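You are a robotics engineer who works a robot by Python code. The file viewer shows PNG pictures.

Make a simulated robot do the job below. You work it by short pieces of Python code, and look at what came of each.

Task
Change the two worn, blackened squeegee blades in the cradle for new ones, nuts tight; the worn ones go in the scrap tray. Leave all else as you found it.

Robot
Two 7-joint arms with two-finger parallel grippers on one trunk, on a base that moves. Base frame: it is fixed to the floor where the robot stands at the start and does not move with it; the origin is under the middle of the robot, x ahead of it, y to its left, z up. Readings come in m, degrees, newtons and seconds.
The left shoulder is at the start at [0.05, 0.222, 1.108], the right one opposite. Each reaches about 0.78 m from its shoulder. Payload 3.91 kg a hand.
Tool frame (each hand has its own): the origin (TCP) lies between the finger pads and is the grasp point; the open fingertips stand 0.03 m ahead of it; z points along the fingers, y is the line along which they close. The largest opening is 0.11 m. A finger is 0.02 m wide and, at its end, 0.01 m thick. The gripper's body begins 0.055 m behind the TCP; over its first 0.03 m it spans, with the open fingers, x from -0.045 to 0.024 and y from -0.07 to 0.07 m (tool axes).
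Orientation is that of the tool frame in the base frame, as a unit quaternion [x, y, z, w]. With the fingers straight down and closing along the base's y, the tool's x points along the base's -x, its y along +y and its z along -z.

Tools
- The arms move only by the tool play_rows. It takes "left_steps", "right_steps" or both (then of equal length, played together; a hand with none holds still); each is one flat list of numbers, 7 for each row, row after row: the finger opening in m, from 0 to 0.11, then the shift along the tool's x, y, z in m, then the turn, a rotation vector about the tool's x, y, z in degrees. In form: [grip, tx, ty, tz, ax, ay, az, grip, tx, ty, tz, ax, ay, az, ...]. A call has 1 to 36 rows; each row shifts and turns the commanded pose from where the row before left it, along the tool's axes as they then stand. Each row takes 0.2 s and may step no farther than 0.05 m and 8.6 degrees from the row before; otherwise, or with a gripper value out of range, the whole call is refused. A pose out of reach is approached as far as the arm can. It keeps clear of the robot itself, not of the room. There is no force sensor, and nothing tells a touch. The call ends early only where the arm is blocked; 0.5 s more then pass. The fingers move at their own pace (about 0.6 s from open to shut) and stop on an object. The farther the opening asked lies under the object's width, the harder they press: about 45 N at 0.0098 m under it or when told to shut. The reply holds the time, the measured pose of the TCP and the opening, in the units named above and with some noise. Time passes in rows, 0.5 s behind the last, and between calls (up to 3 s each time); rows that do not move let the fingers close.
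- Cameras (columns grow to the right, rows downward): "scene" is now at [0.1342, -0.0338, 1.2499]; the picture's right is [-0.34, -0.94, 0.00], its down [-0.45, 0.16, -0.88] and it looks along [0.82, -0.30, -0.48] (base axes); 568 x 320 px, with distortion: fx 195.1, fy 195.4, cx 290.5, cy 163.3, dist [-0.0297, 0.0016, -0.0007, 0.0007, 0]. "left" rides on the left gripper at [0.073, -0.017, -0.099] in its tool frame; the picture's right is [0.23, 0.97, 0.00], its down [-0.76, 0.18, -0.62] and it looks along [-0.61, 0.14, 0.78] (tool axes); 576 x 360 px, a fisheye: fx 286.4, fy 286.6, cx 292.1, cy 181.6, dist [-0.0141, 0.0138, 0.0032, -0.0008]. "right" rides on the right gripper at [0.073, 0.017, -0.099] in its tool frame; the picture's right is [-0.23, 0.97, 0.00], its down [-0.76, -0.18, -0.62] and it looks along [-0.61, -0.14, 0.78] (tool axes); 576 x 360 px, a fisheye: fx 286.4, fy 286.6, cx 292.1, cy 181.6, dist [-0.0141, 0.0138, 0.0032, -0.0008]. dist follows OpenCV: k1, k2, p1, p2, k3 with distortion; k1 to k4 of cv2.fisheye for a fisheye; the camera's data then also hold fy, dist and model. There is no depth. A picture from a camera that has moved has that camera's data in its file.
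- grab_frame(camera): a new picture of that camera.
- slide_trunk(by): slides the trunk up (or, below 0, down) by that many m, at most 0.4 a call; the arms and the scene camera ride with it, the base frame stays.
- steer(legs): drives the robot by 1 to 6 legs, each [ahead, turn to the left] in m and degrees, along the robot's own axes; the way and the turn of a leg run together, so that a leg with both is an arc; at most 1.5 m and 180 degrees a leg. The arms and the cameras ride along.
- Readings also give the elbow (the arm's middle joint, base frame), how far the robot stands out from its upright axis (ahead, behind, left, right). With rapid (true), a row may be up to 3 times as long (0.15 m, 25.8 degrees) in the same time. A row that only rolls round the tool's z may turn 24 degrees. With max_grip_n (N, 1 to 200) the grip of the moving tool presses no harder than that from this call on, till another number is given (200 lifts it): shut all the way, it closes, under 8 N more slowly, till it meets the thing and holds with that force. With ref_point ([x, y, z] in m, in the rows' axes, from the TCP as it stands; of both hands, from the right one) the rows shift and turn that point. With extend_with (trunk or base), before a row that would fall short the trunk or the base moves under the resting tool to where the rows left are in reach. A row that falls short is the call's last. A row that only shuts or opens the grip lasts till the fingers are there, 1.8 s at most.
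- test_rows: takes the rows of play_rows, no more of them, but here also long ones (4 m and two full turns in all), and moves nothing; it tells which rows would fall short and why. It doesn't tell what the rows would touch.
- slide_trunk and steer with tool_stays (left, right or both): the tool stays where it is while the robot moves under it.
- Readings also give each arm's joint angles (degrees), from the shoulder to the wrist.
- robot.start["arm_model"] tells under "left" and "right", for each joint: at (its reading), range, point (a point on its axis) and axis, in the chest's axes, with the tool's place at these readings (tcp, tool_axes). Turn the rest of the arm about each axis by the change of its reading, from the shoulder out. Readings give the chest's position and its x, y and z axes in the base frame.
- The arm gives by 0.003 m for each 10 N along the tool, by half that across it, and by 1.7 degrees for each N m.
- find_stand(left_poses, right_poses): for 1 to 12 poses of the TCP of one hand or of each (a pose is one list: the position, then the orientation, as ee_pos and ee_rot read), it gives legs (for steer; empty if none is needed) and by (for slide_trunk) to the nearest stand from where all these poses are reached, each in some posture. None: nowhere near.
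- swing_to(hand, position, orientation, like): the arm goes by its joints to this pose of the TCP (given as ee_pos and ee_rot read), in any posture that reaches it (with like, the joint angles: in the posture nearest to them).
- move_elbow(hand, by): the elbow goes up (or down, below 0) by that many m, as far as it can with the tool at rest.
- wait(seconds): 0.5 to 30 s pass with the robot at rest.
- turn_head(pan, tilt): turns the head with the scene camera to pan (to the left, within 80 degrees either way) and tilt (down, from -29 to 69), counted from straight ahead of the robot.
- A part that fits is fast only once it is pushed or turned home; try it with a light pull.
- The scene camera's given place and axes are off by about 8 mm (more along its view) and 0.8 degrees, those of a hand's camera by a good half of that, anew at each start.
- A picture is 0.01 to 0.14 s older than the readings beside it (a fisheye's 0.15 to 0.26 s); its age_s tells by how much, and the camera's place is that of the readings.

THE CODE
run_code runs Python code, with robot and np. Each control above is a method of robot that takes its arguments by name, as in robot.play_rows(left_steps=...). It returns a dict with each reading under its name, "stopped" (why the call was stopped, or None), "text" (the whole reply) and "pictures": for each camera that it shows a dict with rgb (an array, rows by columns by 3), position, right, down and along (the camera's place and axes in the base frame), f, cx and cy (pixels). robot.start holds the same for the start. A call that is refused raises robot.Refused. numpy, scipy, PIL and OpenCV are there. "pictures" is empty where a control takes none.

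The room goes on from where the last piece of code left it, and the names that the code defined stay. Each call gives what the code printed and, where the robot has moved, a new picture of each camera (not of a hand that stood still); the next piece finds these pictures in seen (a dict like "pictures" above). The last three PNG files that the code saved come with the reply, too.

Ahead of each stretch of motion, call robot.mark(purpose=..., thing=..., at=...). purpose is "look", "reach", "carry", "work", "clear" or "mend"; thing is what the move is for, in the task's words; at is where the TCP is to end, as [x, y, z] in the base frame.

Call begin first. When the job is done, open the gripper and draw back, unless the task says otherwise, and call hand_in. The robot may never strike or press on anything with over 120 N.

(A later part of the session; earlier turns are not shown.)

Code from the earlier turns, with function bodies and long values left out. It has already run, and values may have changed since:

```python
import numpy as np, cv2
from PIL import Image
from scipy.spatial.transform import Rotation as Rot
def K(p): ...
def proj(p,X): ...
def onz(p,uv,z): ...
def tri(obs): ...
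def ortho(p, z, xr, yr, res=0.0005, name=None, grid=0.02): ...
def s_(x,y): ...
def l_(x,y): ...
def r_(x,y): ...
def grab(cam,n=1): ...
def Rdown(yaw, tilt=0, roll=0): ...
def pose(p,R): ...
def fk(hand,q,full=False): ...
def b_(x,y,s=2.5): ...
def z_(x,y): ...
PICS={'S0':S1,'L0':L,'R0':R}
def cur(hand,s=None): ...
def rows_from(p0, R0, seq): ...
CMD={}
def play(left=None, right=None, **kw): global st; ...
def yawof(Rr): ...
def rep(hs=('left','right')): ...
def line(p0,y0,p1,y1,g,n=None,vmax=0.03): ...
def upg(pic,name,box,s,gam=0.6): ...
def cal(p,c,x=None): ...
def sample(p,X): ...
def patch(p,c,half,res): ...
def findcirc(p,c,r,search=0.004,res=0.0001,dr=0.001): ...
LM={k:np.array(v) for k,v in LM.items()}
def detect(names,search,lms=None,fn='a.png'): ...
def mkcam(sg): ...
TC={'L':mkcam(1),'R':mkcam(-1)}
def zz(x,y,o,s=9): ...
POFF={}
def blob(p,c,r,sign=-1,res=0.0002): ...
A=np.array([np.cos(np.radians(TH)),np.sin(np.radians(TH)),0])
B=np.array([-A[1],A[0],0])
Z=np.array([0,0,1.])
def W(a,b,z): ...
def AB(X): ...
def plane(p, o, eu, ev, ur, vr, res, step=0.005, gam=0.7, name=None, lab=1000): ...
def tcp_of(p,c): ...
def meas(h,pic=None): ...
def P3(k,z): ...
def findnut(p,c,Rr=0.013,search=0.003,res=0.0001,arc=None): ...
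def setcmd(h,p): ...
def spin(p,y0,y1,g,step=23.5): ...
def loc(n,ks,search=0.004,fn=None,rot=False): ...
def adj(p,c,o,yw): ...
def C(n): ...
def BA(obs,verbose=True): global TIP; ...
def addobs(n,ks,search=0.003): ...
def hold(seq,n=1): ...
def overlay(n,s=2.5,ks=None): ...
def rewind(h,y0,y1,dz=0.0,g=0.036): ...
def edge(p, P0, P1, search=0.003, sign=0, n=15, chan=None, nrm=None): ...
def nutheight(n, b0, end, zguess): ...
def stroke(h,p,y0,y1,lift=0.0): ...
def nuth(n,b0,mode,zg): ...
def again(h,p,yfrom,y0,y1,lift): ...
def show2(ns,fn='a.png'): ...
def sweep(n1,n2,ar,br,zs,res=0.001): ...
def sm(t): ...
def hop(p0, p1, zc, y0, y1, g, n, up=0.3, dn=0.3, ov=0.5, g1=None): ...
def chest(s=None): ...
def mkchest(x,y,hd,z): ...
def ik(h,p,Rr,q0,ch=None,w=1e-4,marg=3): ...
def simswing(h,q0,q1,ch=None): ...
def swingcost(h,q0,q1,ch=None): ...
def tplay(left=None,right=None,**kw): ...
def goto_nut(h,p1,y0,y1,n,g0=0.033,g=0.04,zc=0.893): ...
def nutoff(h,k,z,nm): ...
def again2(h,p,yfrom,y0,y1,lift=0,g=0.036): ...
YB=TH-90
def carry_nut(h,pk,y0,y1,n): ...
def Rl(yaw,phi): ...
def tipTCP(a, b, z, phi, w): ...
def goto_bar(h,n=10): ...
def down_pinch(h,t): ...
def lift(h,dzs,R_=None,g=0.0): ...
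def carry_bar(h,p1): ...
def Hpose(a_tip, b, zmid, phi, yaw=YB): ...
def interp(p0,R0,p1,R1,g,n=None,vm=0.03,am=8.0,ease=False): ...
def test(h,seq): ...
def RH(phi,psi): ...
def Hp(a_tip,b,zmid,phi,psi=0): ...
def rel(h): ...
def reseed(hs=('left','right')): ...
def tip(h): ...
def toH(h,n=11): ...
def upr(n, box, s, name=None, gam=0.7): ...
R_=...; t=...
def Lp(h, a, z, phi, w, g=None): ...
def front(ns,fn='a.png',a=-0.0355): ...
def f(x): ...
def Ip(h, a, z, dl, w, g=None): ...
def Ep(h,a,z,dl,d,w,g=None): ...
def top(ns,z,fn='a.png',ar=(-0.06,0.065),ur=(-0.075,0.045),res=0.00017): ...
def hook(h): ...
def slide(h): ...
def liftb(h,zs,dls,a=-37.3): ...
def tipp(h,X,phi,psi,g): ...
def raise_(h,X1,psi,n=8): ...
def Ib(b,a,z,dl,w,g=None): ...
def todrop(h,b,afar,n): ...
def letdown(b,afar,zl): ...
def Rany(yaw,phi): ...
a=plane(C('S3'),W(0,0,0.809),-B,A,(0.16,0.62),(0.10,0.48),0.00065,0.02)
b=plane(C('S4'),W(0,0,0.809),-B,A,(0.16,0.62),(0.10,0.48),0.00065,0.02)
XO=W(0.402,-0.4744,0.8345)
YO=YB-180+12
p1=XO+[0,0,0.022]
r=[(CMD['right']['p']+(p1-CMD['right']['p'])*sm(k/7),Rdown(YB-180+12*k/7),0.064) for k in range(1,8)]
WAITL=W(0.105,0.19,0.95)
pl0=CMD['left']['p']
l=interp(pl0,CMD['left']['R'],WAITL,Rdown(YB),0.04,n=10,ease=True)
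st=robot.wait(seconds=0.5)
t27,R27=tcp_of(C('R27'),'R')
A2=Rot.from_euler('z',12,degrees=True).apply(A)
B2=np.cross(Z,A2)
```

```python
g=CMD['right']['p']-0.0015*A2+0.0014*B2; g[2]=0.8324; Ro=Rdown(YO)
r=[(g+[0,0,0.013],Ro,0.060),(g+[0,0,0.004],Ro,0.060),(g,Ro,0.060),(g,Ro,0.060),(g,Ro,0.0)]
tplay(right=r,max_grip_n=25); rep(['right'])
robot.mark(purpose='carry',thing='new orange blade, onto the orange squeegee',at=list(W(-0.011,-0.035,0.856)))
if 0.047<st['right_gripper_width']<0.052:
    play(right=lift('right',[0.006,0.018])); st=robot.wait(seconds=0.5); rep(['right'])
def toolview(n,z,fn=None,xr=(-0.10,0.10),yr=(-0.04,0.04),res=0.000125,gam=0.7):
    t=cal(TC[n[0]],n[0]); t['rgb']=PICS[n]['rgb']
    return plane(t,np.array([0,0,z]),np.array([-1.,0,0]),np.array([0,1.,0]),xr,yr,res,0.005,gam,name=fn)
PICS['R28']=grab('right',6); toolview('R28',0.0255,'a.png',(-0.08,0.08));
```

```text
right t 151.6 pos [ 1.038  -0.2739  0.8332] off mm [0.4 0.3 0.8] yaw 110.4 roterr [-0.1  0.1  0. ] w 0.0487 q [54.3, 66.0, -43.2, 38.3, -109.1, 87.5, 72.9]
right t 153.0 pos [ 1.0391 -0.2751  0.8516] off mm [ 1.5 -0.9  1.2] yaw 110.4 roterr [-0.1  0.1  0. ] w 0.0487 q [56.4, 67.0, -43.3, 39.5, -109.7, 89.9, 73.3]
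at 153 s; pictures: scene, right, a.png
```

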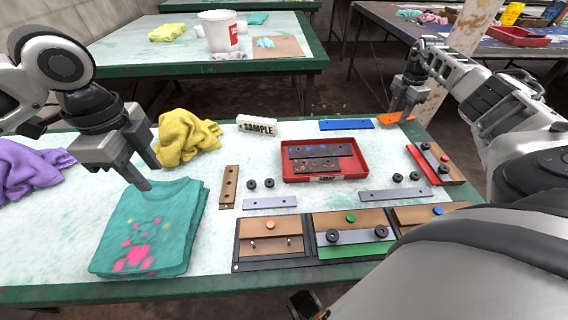

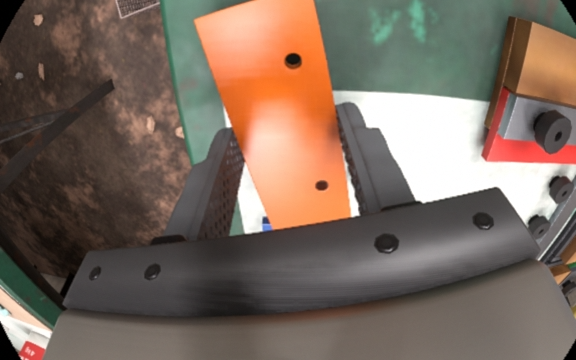

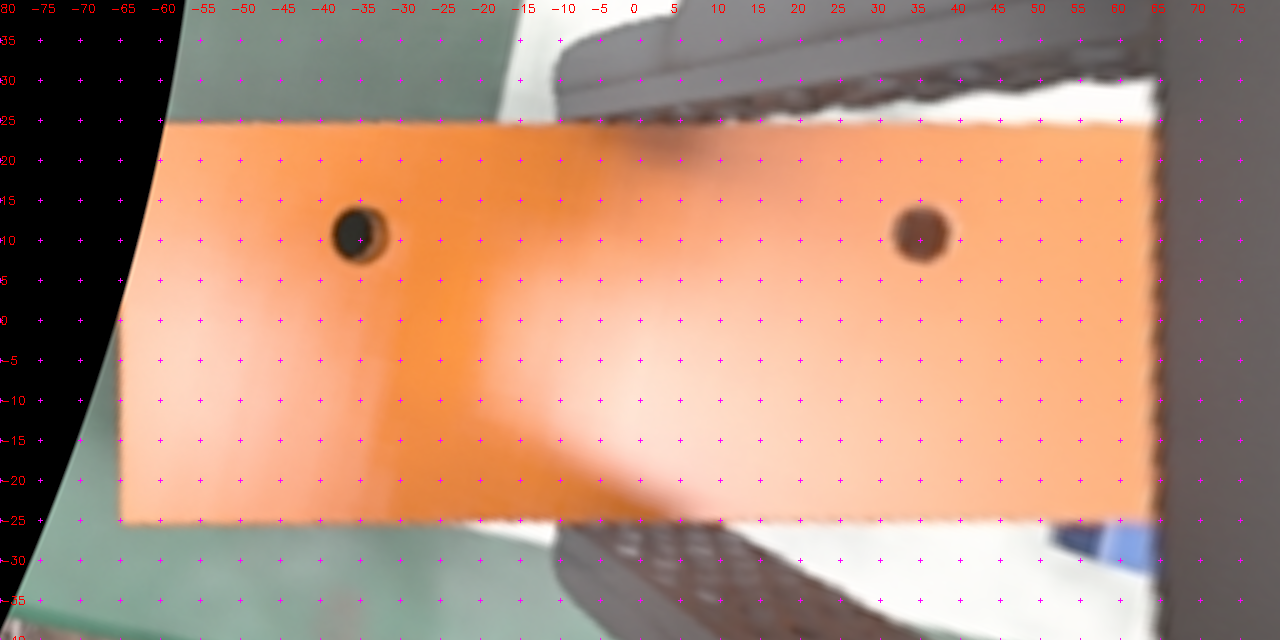

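```python
ZW=0.8296; ZS=0.8446
def barscale(n):
    # shift the picture's camera in z so that the bar is 130 mm long at z=0.8315
    POFF[n]=np.zeros(3)
    for it in range(3):
        p=C(n); e1,_,_=edge(p,W(-0.01,0.030,0.8315),W(0.01,0.030,0.8315),0.004,-1); e2,_,_=edge(p,W(-0.01,-0.100,0.8315),W(0.01,-0.100,0.8315),0.004,+1)
        Ln=(e1-e2)@B; POFF[n][2]+=(p['position'][2]-0.8315)*(0.130/Ln-1)
    return Ln
for n in ['L14','L15']:
    print(n,barscale(n),POFF[n]); p=C(n)
    s1=blob(p,W(0,0,ZS),0.003,+1); s2=blob(p,W(0,-0.07,ZS),0.003,+1); print(' studs',AB(s1)*1000,AB(s2)*1000)
    e,ang,sd=edge(p,W(0.0585,-0.015,ZW),W(0.0585,0.026,ZW),0.003,0); print(' rear',AB(e)*1000,ang,sd)
    e,ang,sd=edge(p,W(0.02,0.030,ZW),W(0.055,0.030,ZW),0.003,-1); print(' left end',AB(e)*1000,ang,sd)
    e,ang,sd=edge(p,W(-0.014,-0.015,0.8315),W(-0.014,0.026,0.8315),0.003,0); print(' bar front',AB(e)*1000,ang,sd)
    X,r_,s_,vis=findcirc(p,LM['cO'],0.0094,0.003,dr=0); print(' cap',AB(X)*1000)
a=plane(C('L15'),W(0,-0.035,ZS),-B,A,(-0.07,0.07),(-0.012,0.012),0.0001,0.005)
b=plane(C('L15'),W(0,-0.035,ZW),-B,A,(-0.07,0.07),(0.005,0.07),0.0001,0.005)
Image.fromarray(np.vstack([b,a])).save('a.png')
```

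```text
L14 0.12999333333333338 [ 0.      0.     -0.0006]
 studs [ -0.0509   0.9238 844.6   ] [ -0.3045 -69.6867 844.6   ]
 rear [ 58.8   5.5 829.6] -0.34936450922611234 8.755950357709155e-05
 left end [ 37.5     30.1867 829.6   ] 0.12277667038517676 3.399346342395198e-05
 bar front [-13.9933   5.5    831.5   ] -0.14673309387496725 5.734883511361767e-05
 cap [ 38.3714 -34.329  838.3048]
L15 0.13001000000000001 [ 0.      0.     -0.0001]
 studs [  0.384    1.1416 844.6   ] [  0.3657 -69.2899 844.6   ]
 rear [ 58.2867   5.5    829.6   ] 0.15022673896722827 5.312459150169757e-05
 left end [ 37.5     30.4133 829.6   ] 0.13096178174418846 3.399346342395198e-05
 bar front [-13.0433   5.5    831.5   ] 0.08384748221426704 3.590109871423012e-05
 cap [ 38.6273 -33.9623 838.3048]
at 153 s; pictures: a.png
```

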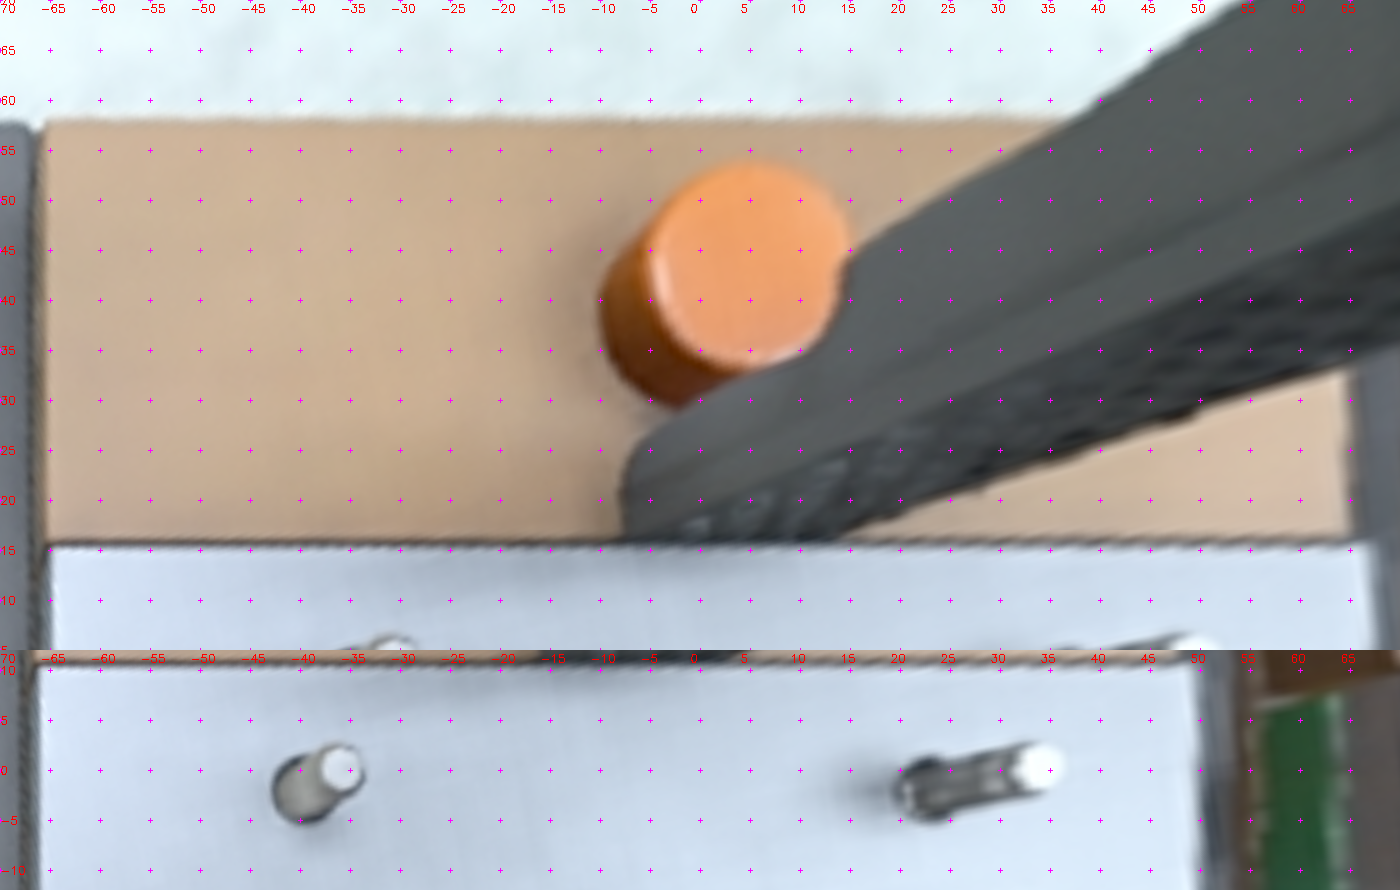

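```python
hov=W(-0.0105,-0.0345,0.883)
r=hop(CMD['right']['p'],hov,0.91,YO,YB,0.0,21,0.18,0.2,0.6)
tplay(right=r); st=robot.wait(seconds=0.5); rep(['right']); print(st['right_elbow'])
PICS['R29']=grab('right',8); t,R_=tcp_of(C('R29'),'R'); print(AB(t)*1000,AB(C('R29')['position'])*1000,yawof(R_),R_.apply([0,0,1]))
plane(C('R29'),W(0,-0.035,ZW),-B,A,(-0.085,0.085),(-0.055,0.075),0.000125,0.005,name='a.png');
toolview('R29',0.0255,'b.png',(-0.08,0.08));
```

```text
Traceback (most recent call last):
  File "code77", line 4, in <module>
    tplay(right=r); st=robot.wait(seconds=0.5); rep(['right']); print(st['right_elbow'])
    ~~~~~^^^^^^^^^
  File "code46", line 9, in tplay
    return play(left=left,right=right,**kw)
  File "code11", line 14, in play
    st=robot.play_rows(**a,**kw)
Refused: row 11 steps farther than a row can; nothing moved
at 153 s; pictures: scene
```

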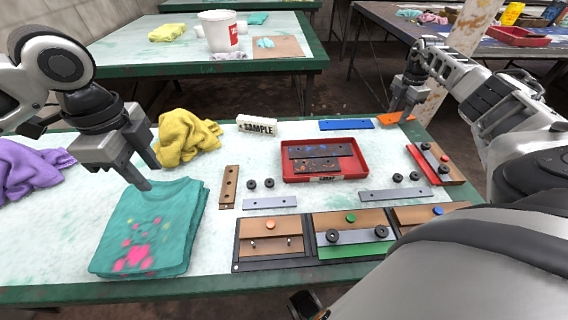

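```python
r=hop(CMD['right']['p'],hov,0.91,YO,YB,0.0,24,0.18,0.2,0.6)
tplay(right=r); st=robot.wait(seconds=0.5); rep(['right']); print(st['right_elbow'])
PICS['R29']=grab('right',8); t,R_=tcp_of(C('R29'),'R'); print(AB(t)*1000,AB(C('R29')['position'])*1000,yawof(R_),R_.apply([0,0,1]))
plane(C('R29'),W(0,-0.035,ZW),-B,A,(-0.085,0.085),(-0.055,0.075),0.000125,0.005,name='a.png');
toolview('R29',0.0255,'b.png',(-0.08,0.08));
```

```text
right t 158.6 pos [0.568  0.1013 0.8836] off mm [0.5 1.  0.6] yaw -81.7 roterr [ 0.3  0.3 -0.1] w 0.0487 q [73.9, 31.6, -85.6, 139.4, -102.1, 97.3, 44.5]
[0.7824, -0.0845, 1.0381]
[ -8.7593 -32.8525 883.6026] [  8.6616  31.8654 980.2608] -81.66548655793856 [-0.0048  0.0031 -1.    ]
at 159 s; pictures: scene, right, a.png, b.png
```

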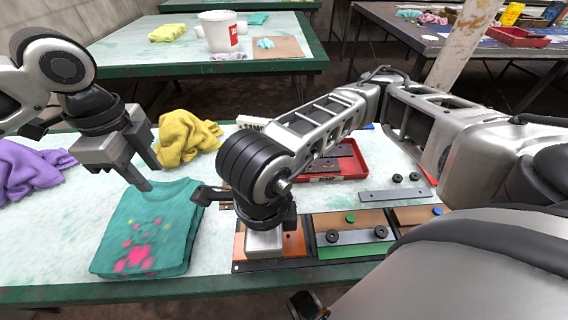

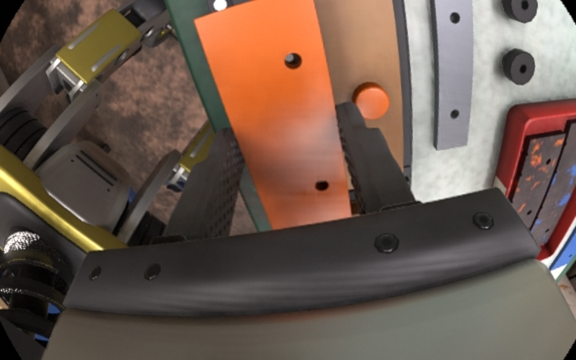

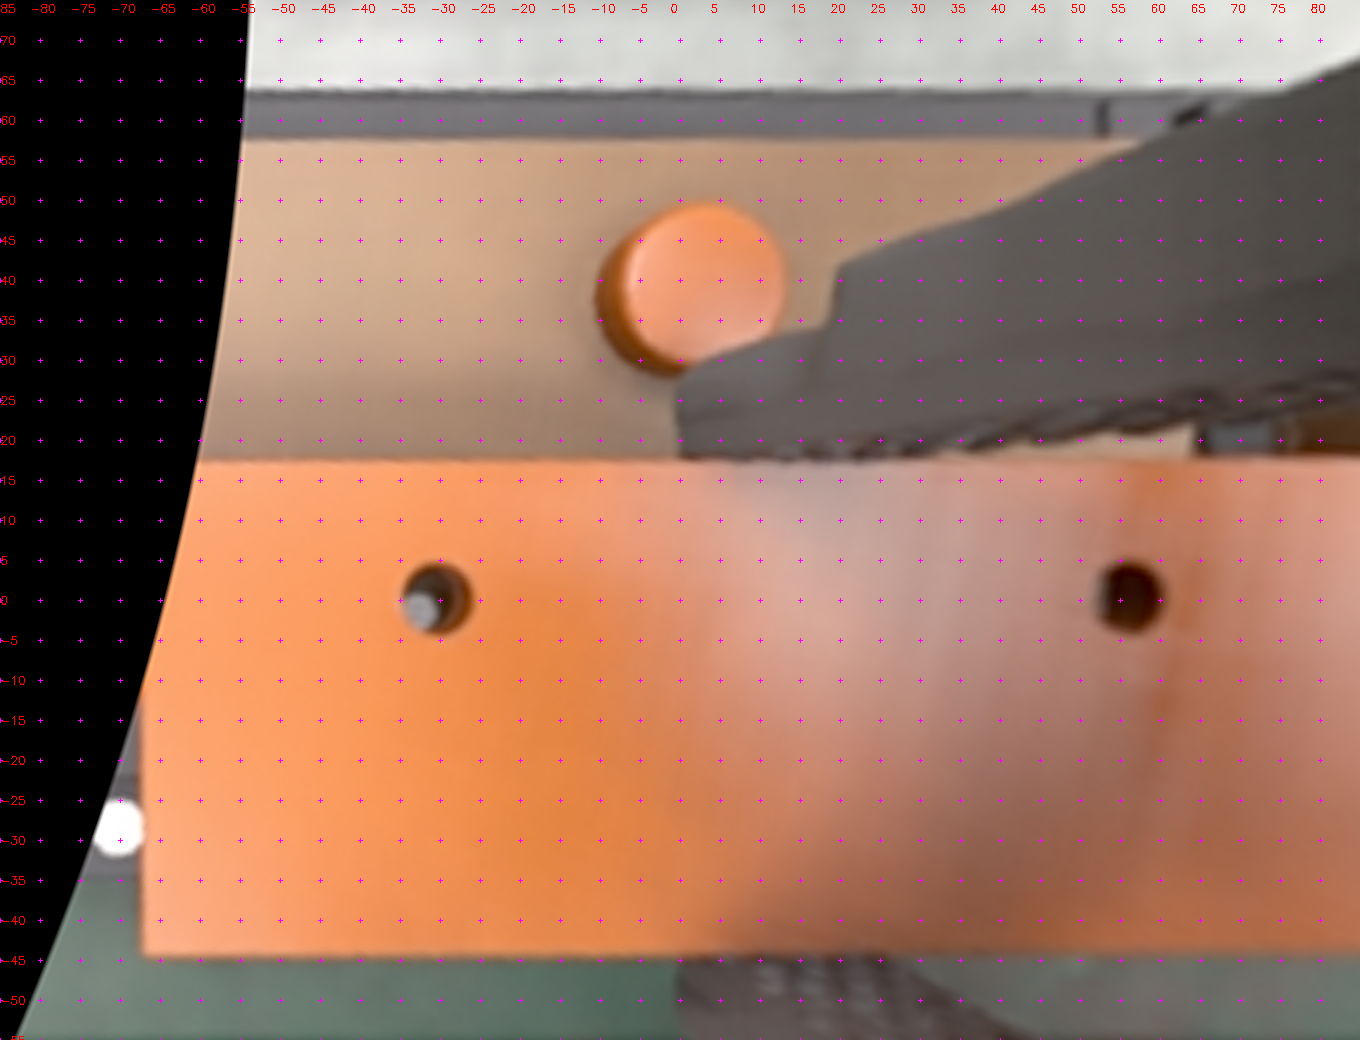

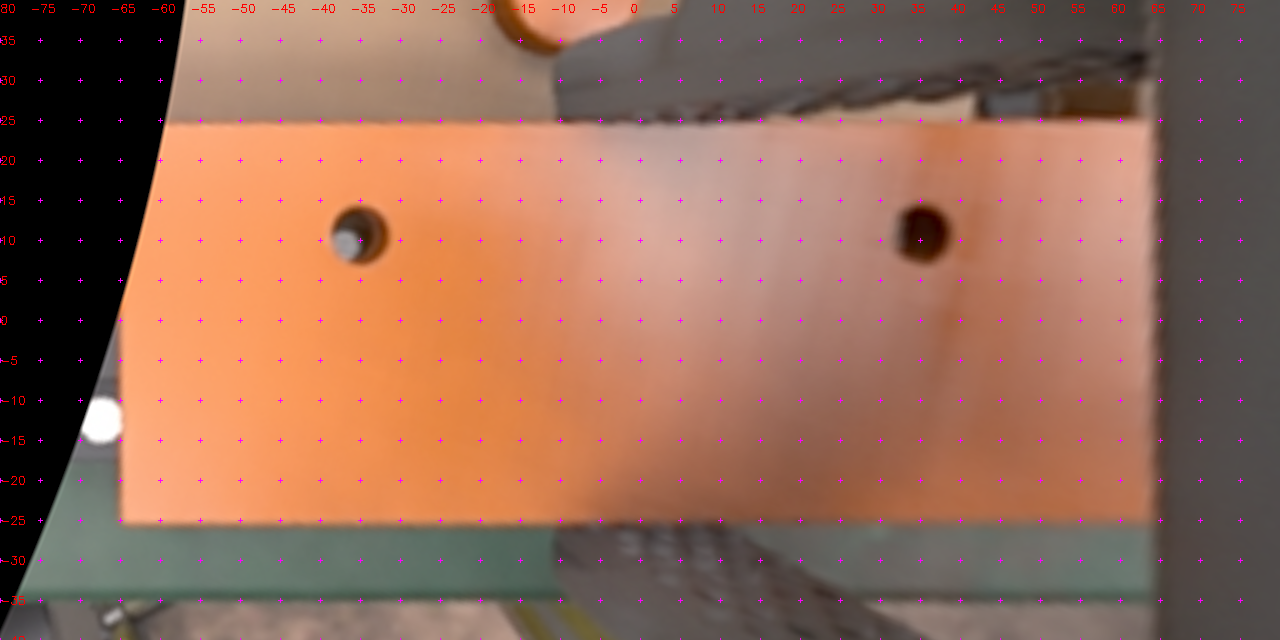

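```python
robot.mark(purpose='work',thing='new orange blade: onto the studs',at=list(W(-0.011,-0.035,0.860)))
q=CMD['right']['p']-0.00215*A-0.001*B; Rq=Rdown(YB-0.2)
play(right=[(q+[0,0,d],Rq,0.0) for d in (-0.0005,-0.002,-0.004,-0.007,-0.010)]); st=robot.wait(seconds=0.5); rep(['right'])
PICS['R30']=grab('right',6); toolview('R30',0.0255,'b.png',(-0.08,0.08));
```

```text
right t 160.4 pos [0.566  0.1006 0.8717] off mm [ 0.5  1.6 -1.3] yaw -81.7 roterr [0.2 0.3 0.1] w 0.0487 q [72.5, 31.7, -87.3, 139.5, -104.7, 96.7, 44.6]
at 160 s; pictures: scene, right, b.png
```

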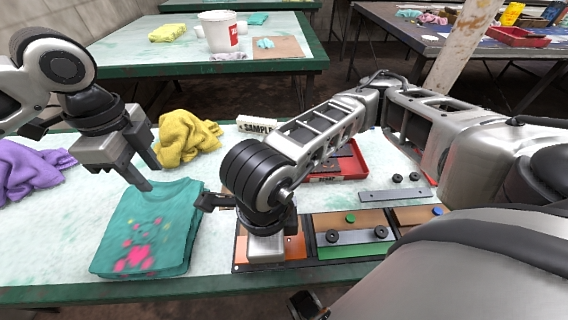

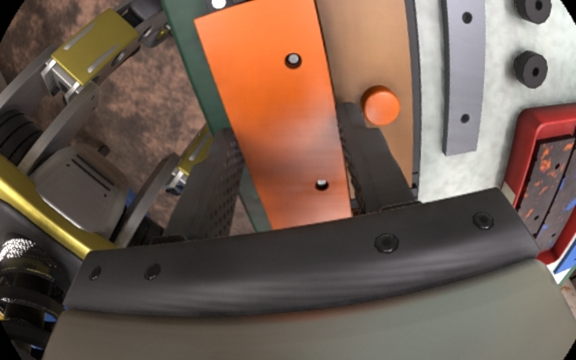

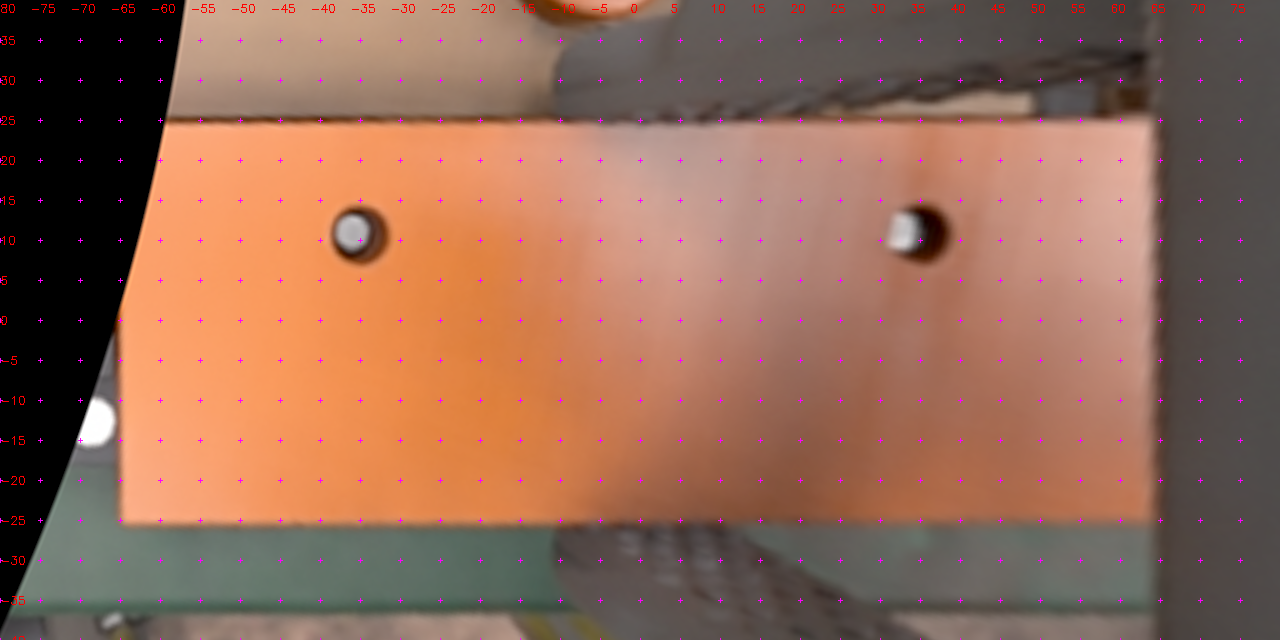

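```python
q=CMD['right']['p'].copy()
s=[(q+[0,0,d],Rq,0.0) for d in (-0.004,-0.008,-0.011,-0.0125)]; s+=[(s[-1][0],Rq,0.055),(s[-1][0],Rq,0.055)]
play(right=s); st=robot.wait(seconds=0.5); rep(['right'])
PICS['R31']=grab('right',6); t,R_=tcp_of(C('R31'),'R'); print(AB(t)*1000)
plane(C('R31'),W(0,-0.035,0.8238),-B,A,(-0.085,0.085),(-0.055,0.065),0.000125,0.005,name='a.png');
```

```text
right t 162.4 pos [0.5652 0.0995 0.8598] off mm [-0.3  0.5 -0.7] yaw -81.8 roterr [0.2 0.  0. ] w 0.0547 q [71.1, 31.7, -89.1, 139.0, -107.6, 96.0, 44.3]
[-10.955  -34.4303 861.8461]
at 162 s; pictures: scene, right, a.png
```

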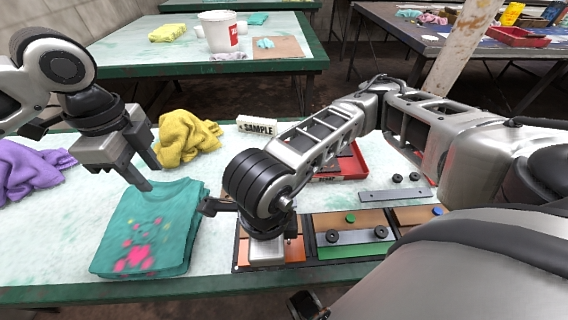

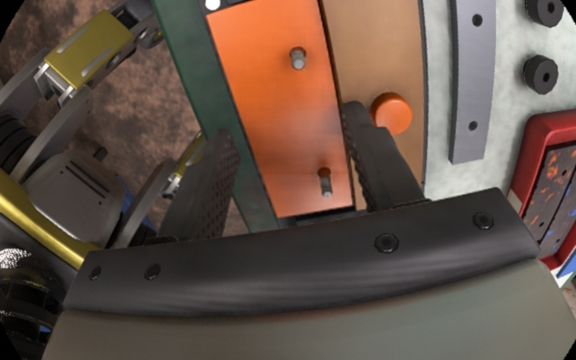

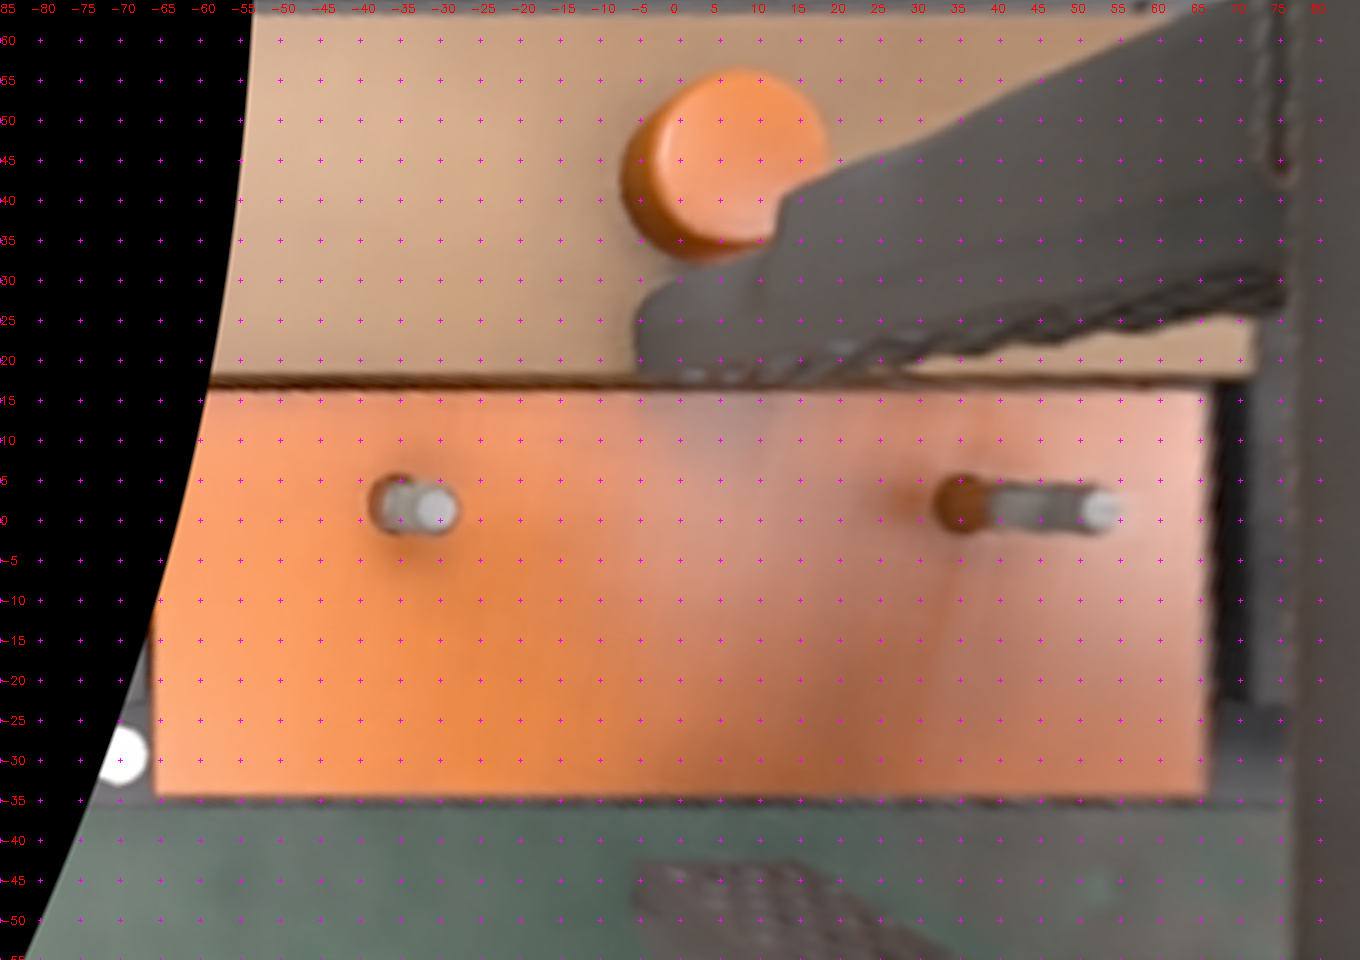

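```python
robot.mark(purpose='reach',thing='new blue blade (right hand), orange clamp bar (left hand)',at=list(W(0.391,-0.289,0.833)))
p0=CMD['right']['p']; r=[(p0+[0,0,0.008],Rdown(YB),0.055),(p0+[0,0,0.022],Rdown(YB),0.056)]+hop(p0+[0,0,0.022],W(0.391,-0.289,0.856),0.90,YB,YB,0.064,18,0.15,0.22,0.8)
l=[(CMD['left']['p'],CMD['left']['R'],0.04)]*8+hop(CMD['left']['p'],W(0.105,-0.033,0.853),0.95,YB,YB,0.04,12,0.0,0.7,0.75)
print(min(np.linalg.norm((a[0]-b[0])[:2]) for a,b in zip(l,r)))
tplay(left=l,right=r); st=robot.wait(seconds=0.5); rep()
def hoverview(h,n,dz,ur,ar,A_=None,res=0.000125):
    PICS[n]=grab(h,6); p=C(n); t,R_=tcp_of(p,n[0]); A_=A if A_ is None else A_; B_=np.cross(Z,A_); c=p['position']-t
    print(n,'tcp',AB(t)*1000,'cam nadir u,a %.1f %.1f height over plane %.1f'%(-c@B_*1000,c@A_*1000,(c[2]+dz)*1000),'yaw %.2f'%yawof(R_))
    return plane(p,t-[0,0,dz],-B_,A_,ur,ar,res,0.005)
Image.fromarray(hoverview('left','L26',0.045,(-0.08,0.08),(-0.03,0.03))).save('a.png')
Image.fromarray(hoverview('right','R32',0.048,(-0.07,0.11),(-0.04,0.04))).save('b.png')
```

```text
0.2543457735052816
left t 167.3 pos [0.6824 0.1211 0.8548] off mm [0.8 2.5 1.8] yaw -81.8 roterr [ 0.   0.  -0.2] w 0.0405 q [77.4, -9.0, -90.2, 82.9, 77.4, -90.2, -26.2]
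right t 167.3 pos [ 1.0031 -0.0901  0.8548] off mm [ 1.4  3.1 -1.2] yaw -81.8 roterr [ 0.2  0.  -0.2] w 0.0646 q [74.2, 64.9, -78.9, 67.0, -94.7, 84.3, -60.2]
L26 tcp [105.9836 -32.0919 854.6581] cam nadir u,a -74.8 -13.8 height over plane 139.7 yaw -81.75
R32 tcp [ 394.5504 -288.9147  856.6662] cam nadir u,a -64.7 17.1 height over plane 144.7 yaw -81.87
at 167 s; pictures: scene, right, left, a.png, b.png
```

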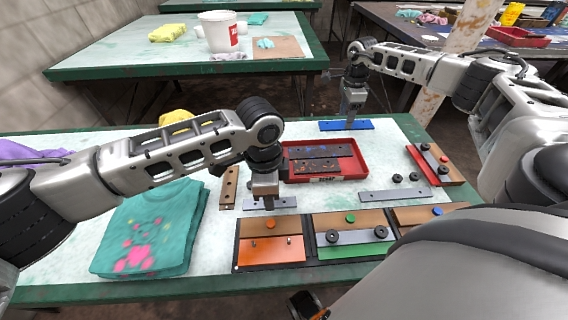

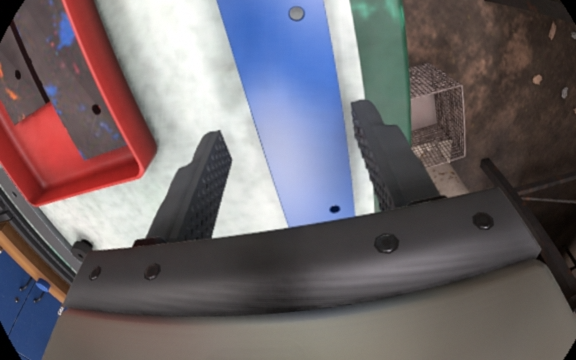

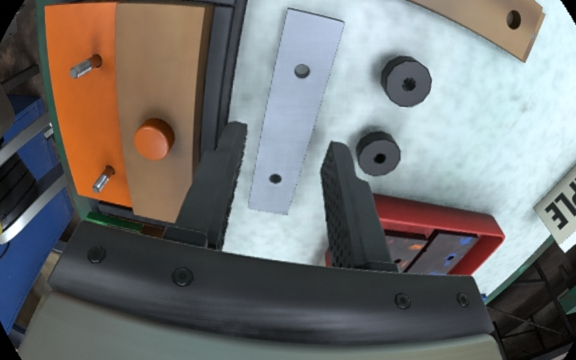

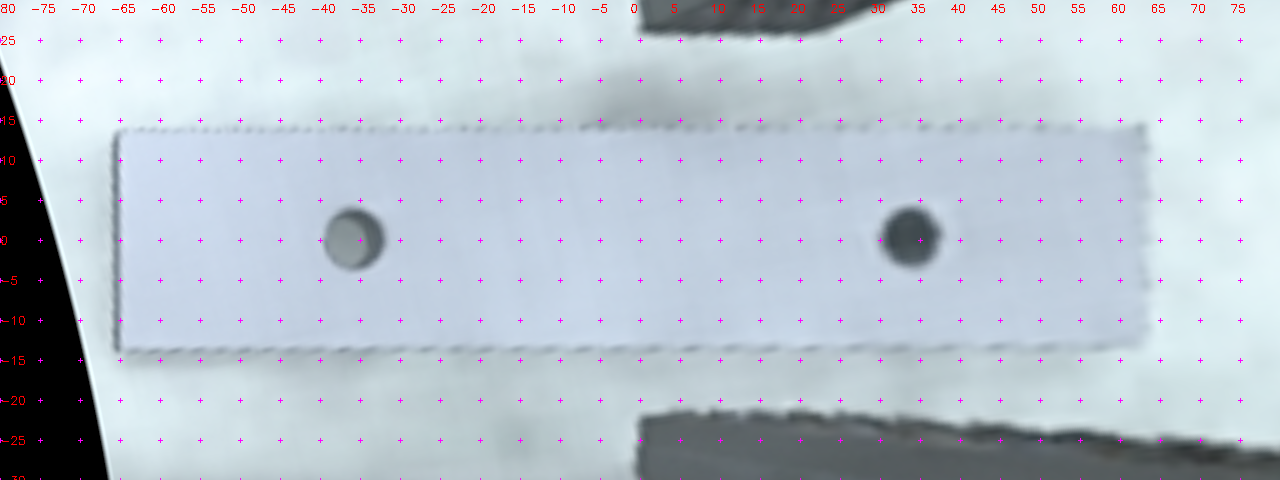

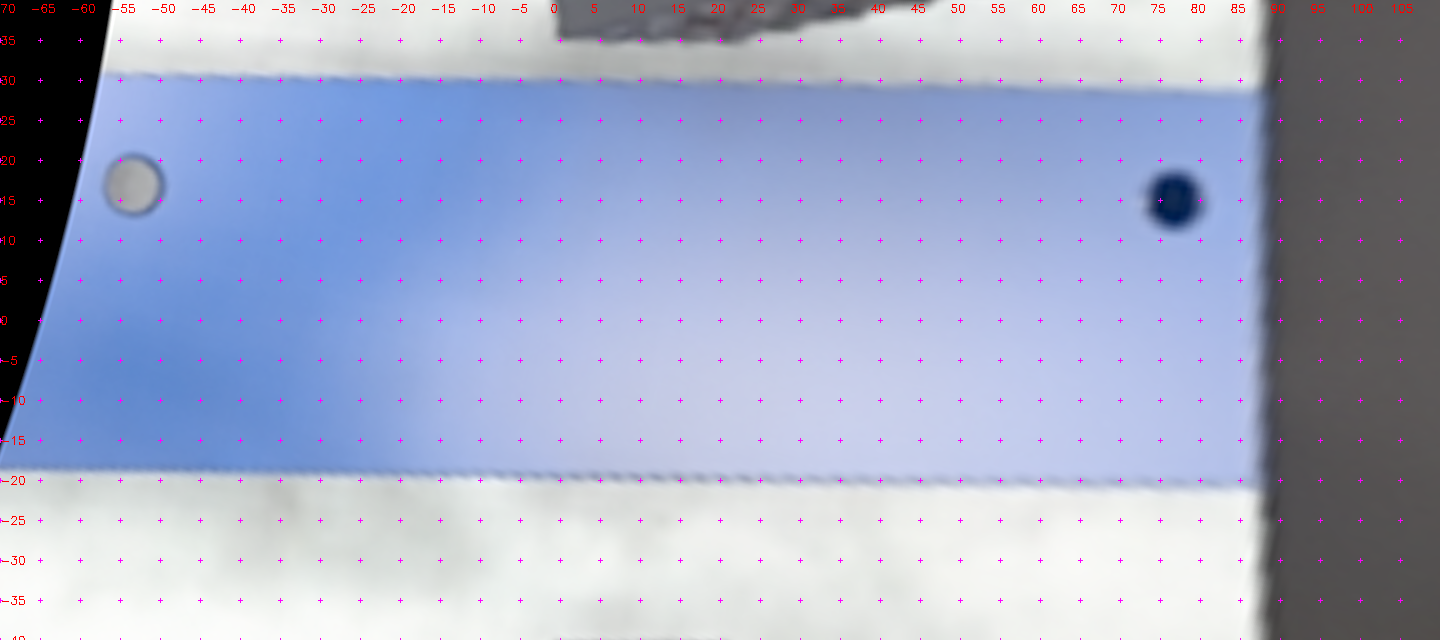

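```python
gl=CMD['left']['p']+0.00025*A+0.00035*B-[0,0,0.0196]; gr=CMD['right']['p']+0.00525*A-0.0037*B-[0,0,0.0225]
Rgl=Rdown(YB+0.2); Rgr=Rdown(YB-0.66)
def pick(g,R_,w): return [(g+[0,0,0.013],R_,w),(g+[0,0,0.004],R_,w),(g,R_,w),(g,R_,w),(g,R_,0.0)]
tplay(left=pick(gl,Rgl,0.037),right=pick(gr,Rgr,0.060),max_grip_n=25); rep()
assert 0.047<st['right_gripper_width']<0.052 and 0.026<st['left_gripper_width']<0.029
robot.mark(purpose='carry',thing='orange clamp bar onto its studs; new blue blade toward the cradle',at=list(W(0,-0.035,0.86)))
l=hop(gl,W(0,-0.0355,0.882),0.893,YB,YB,0.0,13,0.4,0.2,0.2)
r=hop(gr,W(0.22,-0.40,0.915),0.915,YB-0.66,YB,0.0,13,0.4,0.0,0.5)
tplay(left=l,right=r); st=robot.wait(seconds=0.5); rep()
PICS['L27']=grab('left',8); PICS['R33']=grab('right',8)
toolview('L27',0.0265,'a.png',(-0.08,0.08)); toolview('R33',0.0255,'b.png',(-0.08,0.08))
t,R_=tcp_of(C('L27'),'L'); print(AB(t)*1000,AB(C('L27')['position'])*1000,yawof(R_),R_.apply([0,0,1]))
plane(C('L27'),W(0,-0.035,ZW),-B,A,(-0.085,0.085),(-0.055,0.075),0.000125,0.005,name='c.png');
```

```text
left t 169.5 pos [0.682  0.1201 0.8341] off mm [0.2 1.1 0.7] yaw -81.6 roterr [-0.1 -0.1 -0.1] w 0.0271 q [75.4, -9.1, -92.0, 81.8, 75.6, -88.3, -26.5]
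right t 169.5 pos [ 1.0075 -0.0954  0.8332] off mm [ 0.   0.7 -0.3] yaw -82.3 roterr [0. 0. 0.] w 0.0495 q [72.0, 63.5, -79.3, 63.8, -94.7, 81.5, -61.5]
left t 173.1 pos [0.5789 0.1023 0.883 ] off mm [0.8 1.4 1. ] yaw -81.6 roterr [0.  0.  0.1] w 0.0271 q [78.2, -2.7, -89.3, 110.1, 79.3, -95.2, -5.6]
right t 173.1 pos [ 0.8513 -0.2271  0.9157] off mm [2.6 0.7 0.7] yaw -81.8 roterr [ 0.1  0.2 -0.2] w 0.0495 q [76.0, 106.5, -80.6, 110.4, -87.6, 84.9, -57.9]
[  0.2062 -34.4735 883.8804] [-13.8983  40.3355 978.5372] -81.52006925007133 [ 0.0022 -0.0017 -1.    ]
at 173 s; pictures: scene, right, left, a.png, b.png, c.png
```

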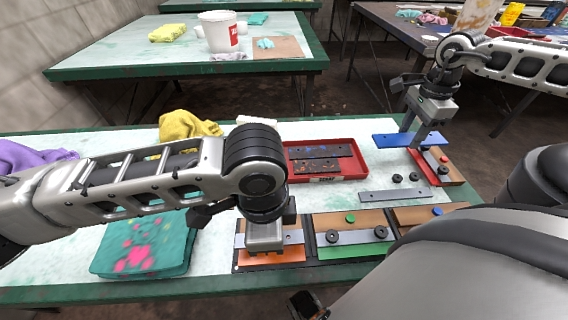

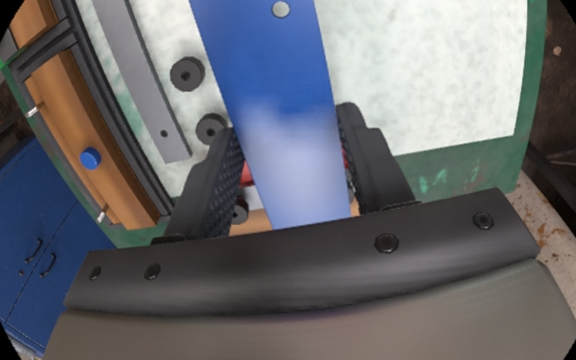

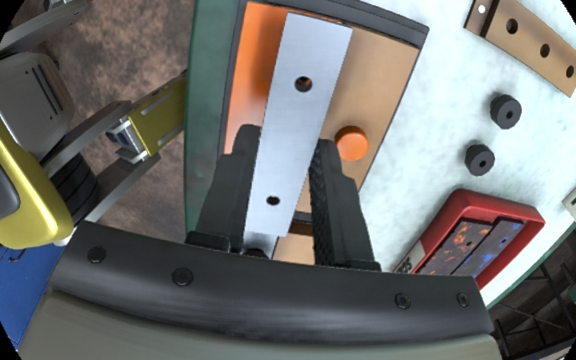

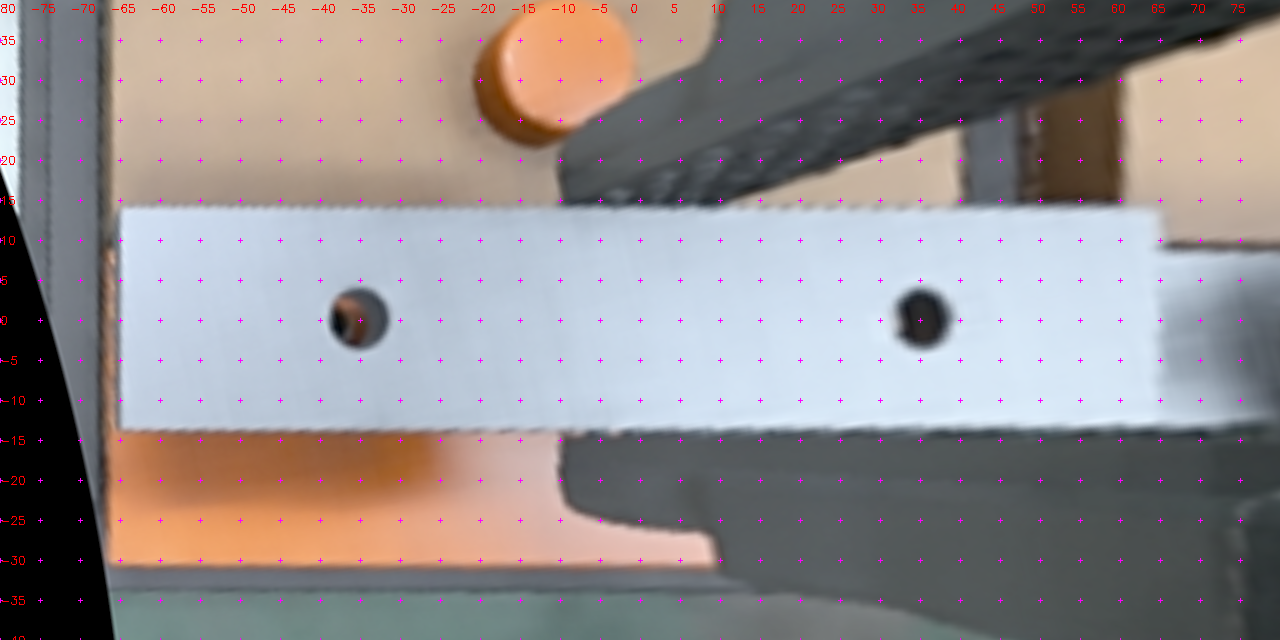

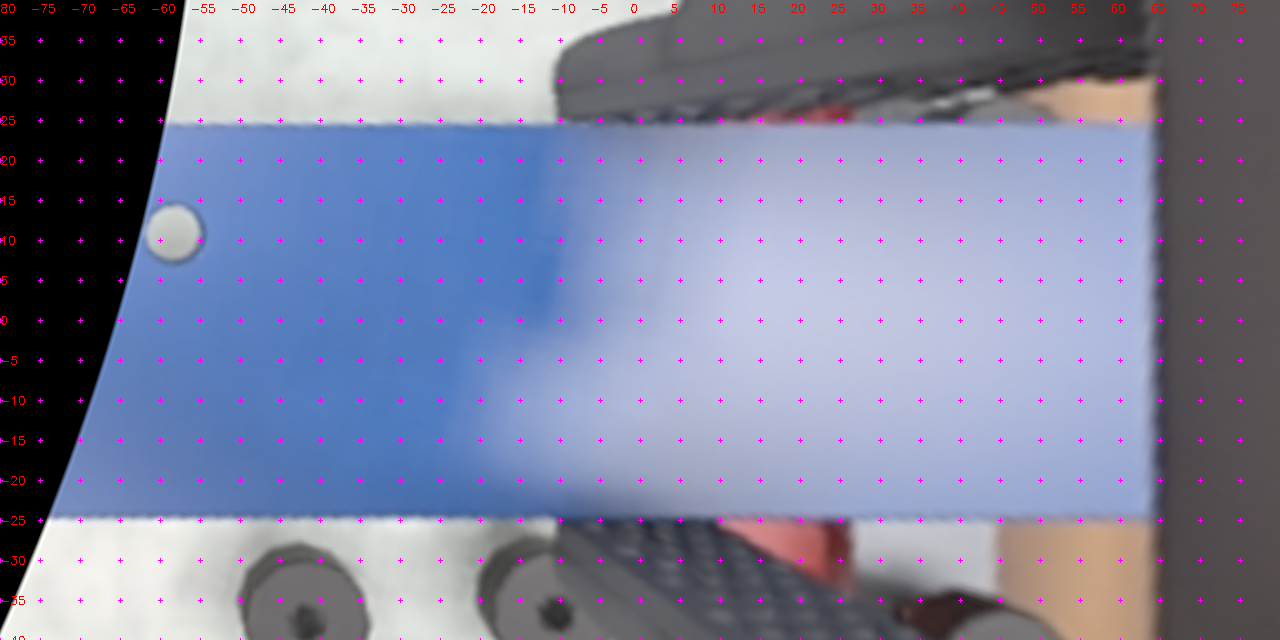

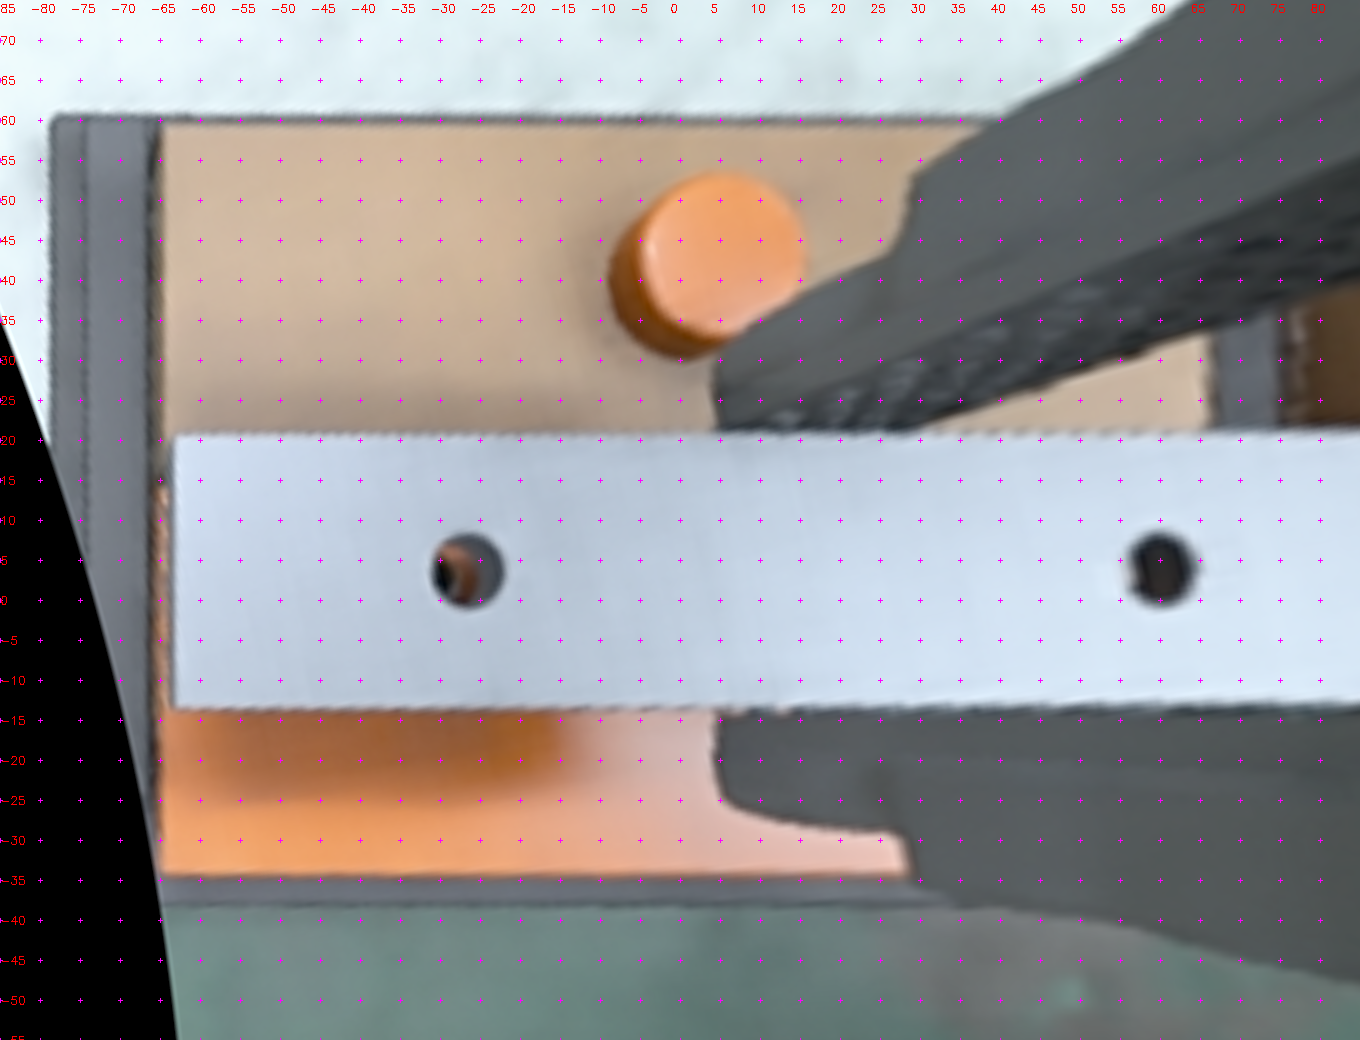

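```python
robot.mark(purpose='work',thing='orange clamp bar: onto the studs',at=list(W(0,-0.035,0.86)))
q=CMD['left']['p']+0.0007*A-0.0003*B; Rq=Rdown(YB)
play(left=[(q+[0,0,d],Rq,0.0) for d in (-0.0005,-0.002,-0.004,-0.007,-0.010)]); st=robot.wait(seconds=0.5); rep(['left'])
PICS['L28']=grab('left',6); toolview('L28',0.0265,'b.png',(-0.08,0.08));
```

```text
left t 175.0 pos [0.5789 0.1005 0.8724] off mm [ 0.1 -0.2  0.4] yaw -81.6 roterr [0.  0.  0.1] w 0.0271 q [77.2, -3.1, -90.7, 109.3, 77.9, -94.2, -5.9]
at 175 s; pictures: scene, left, b.png
```

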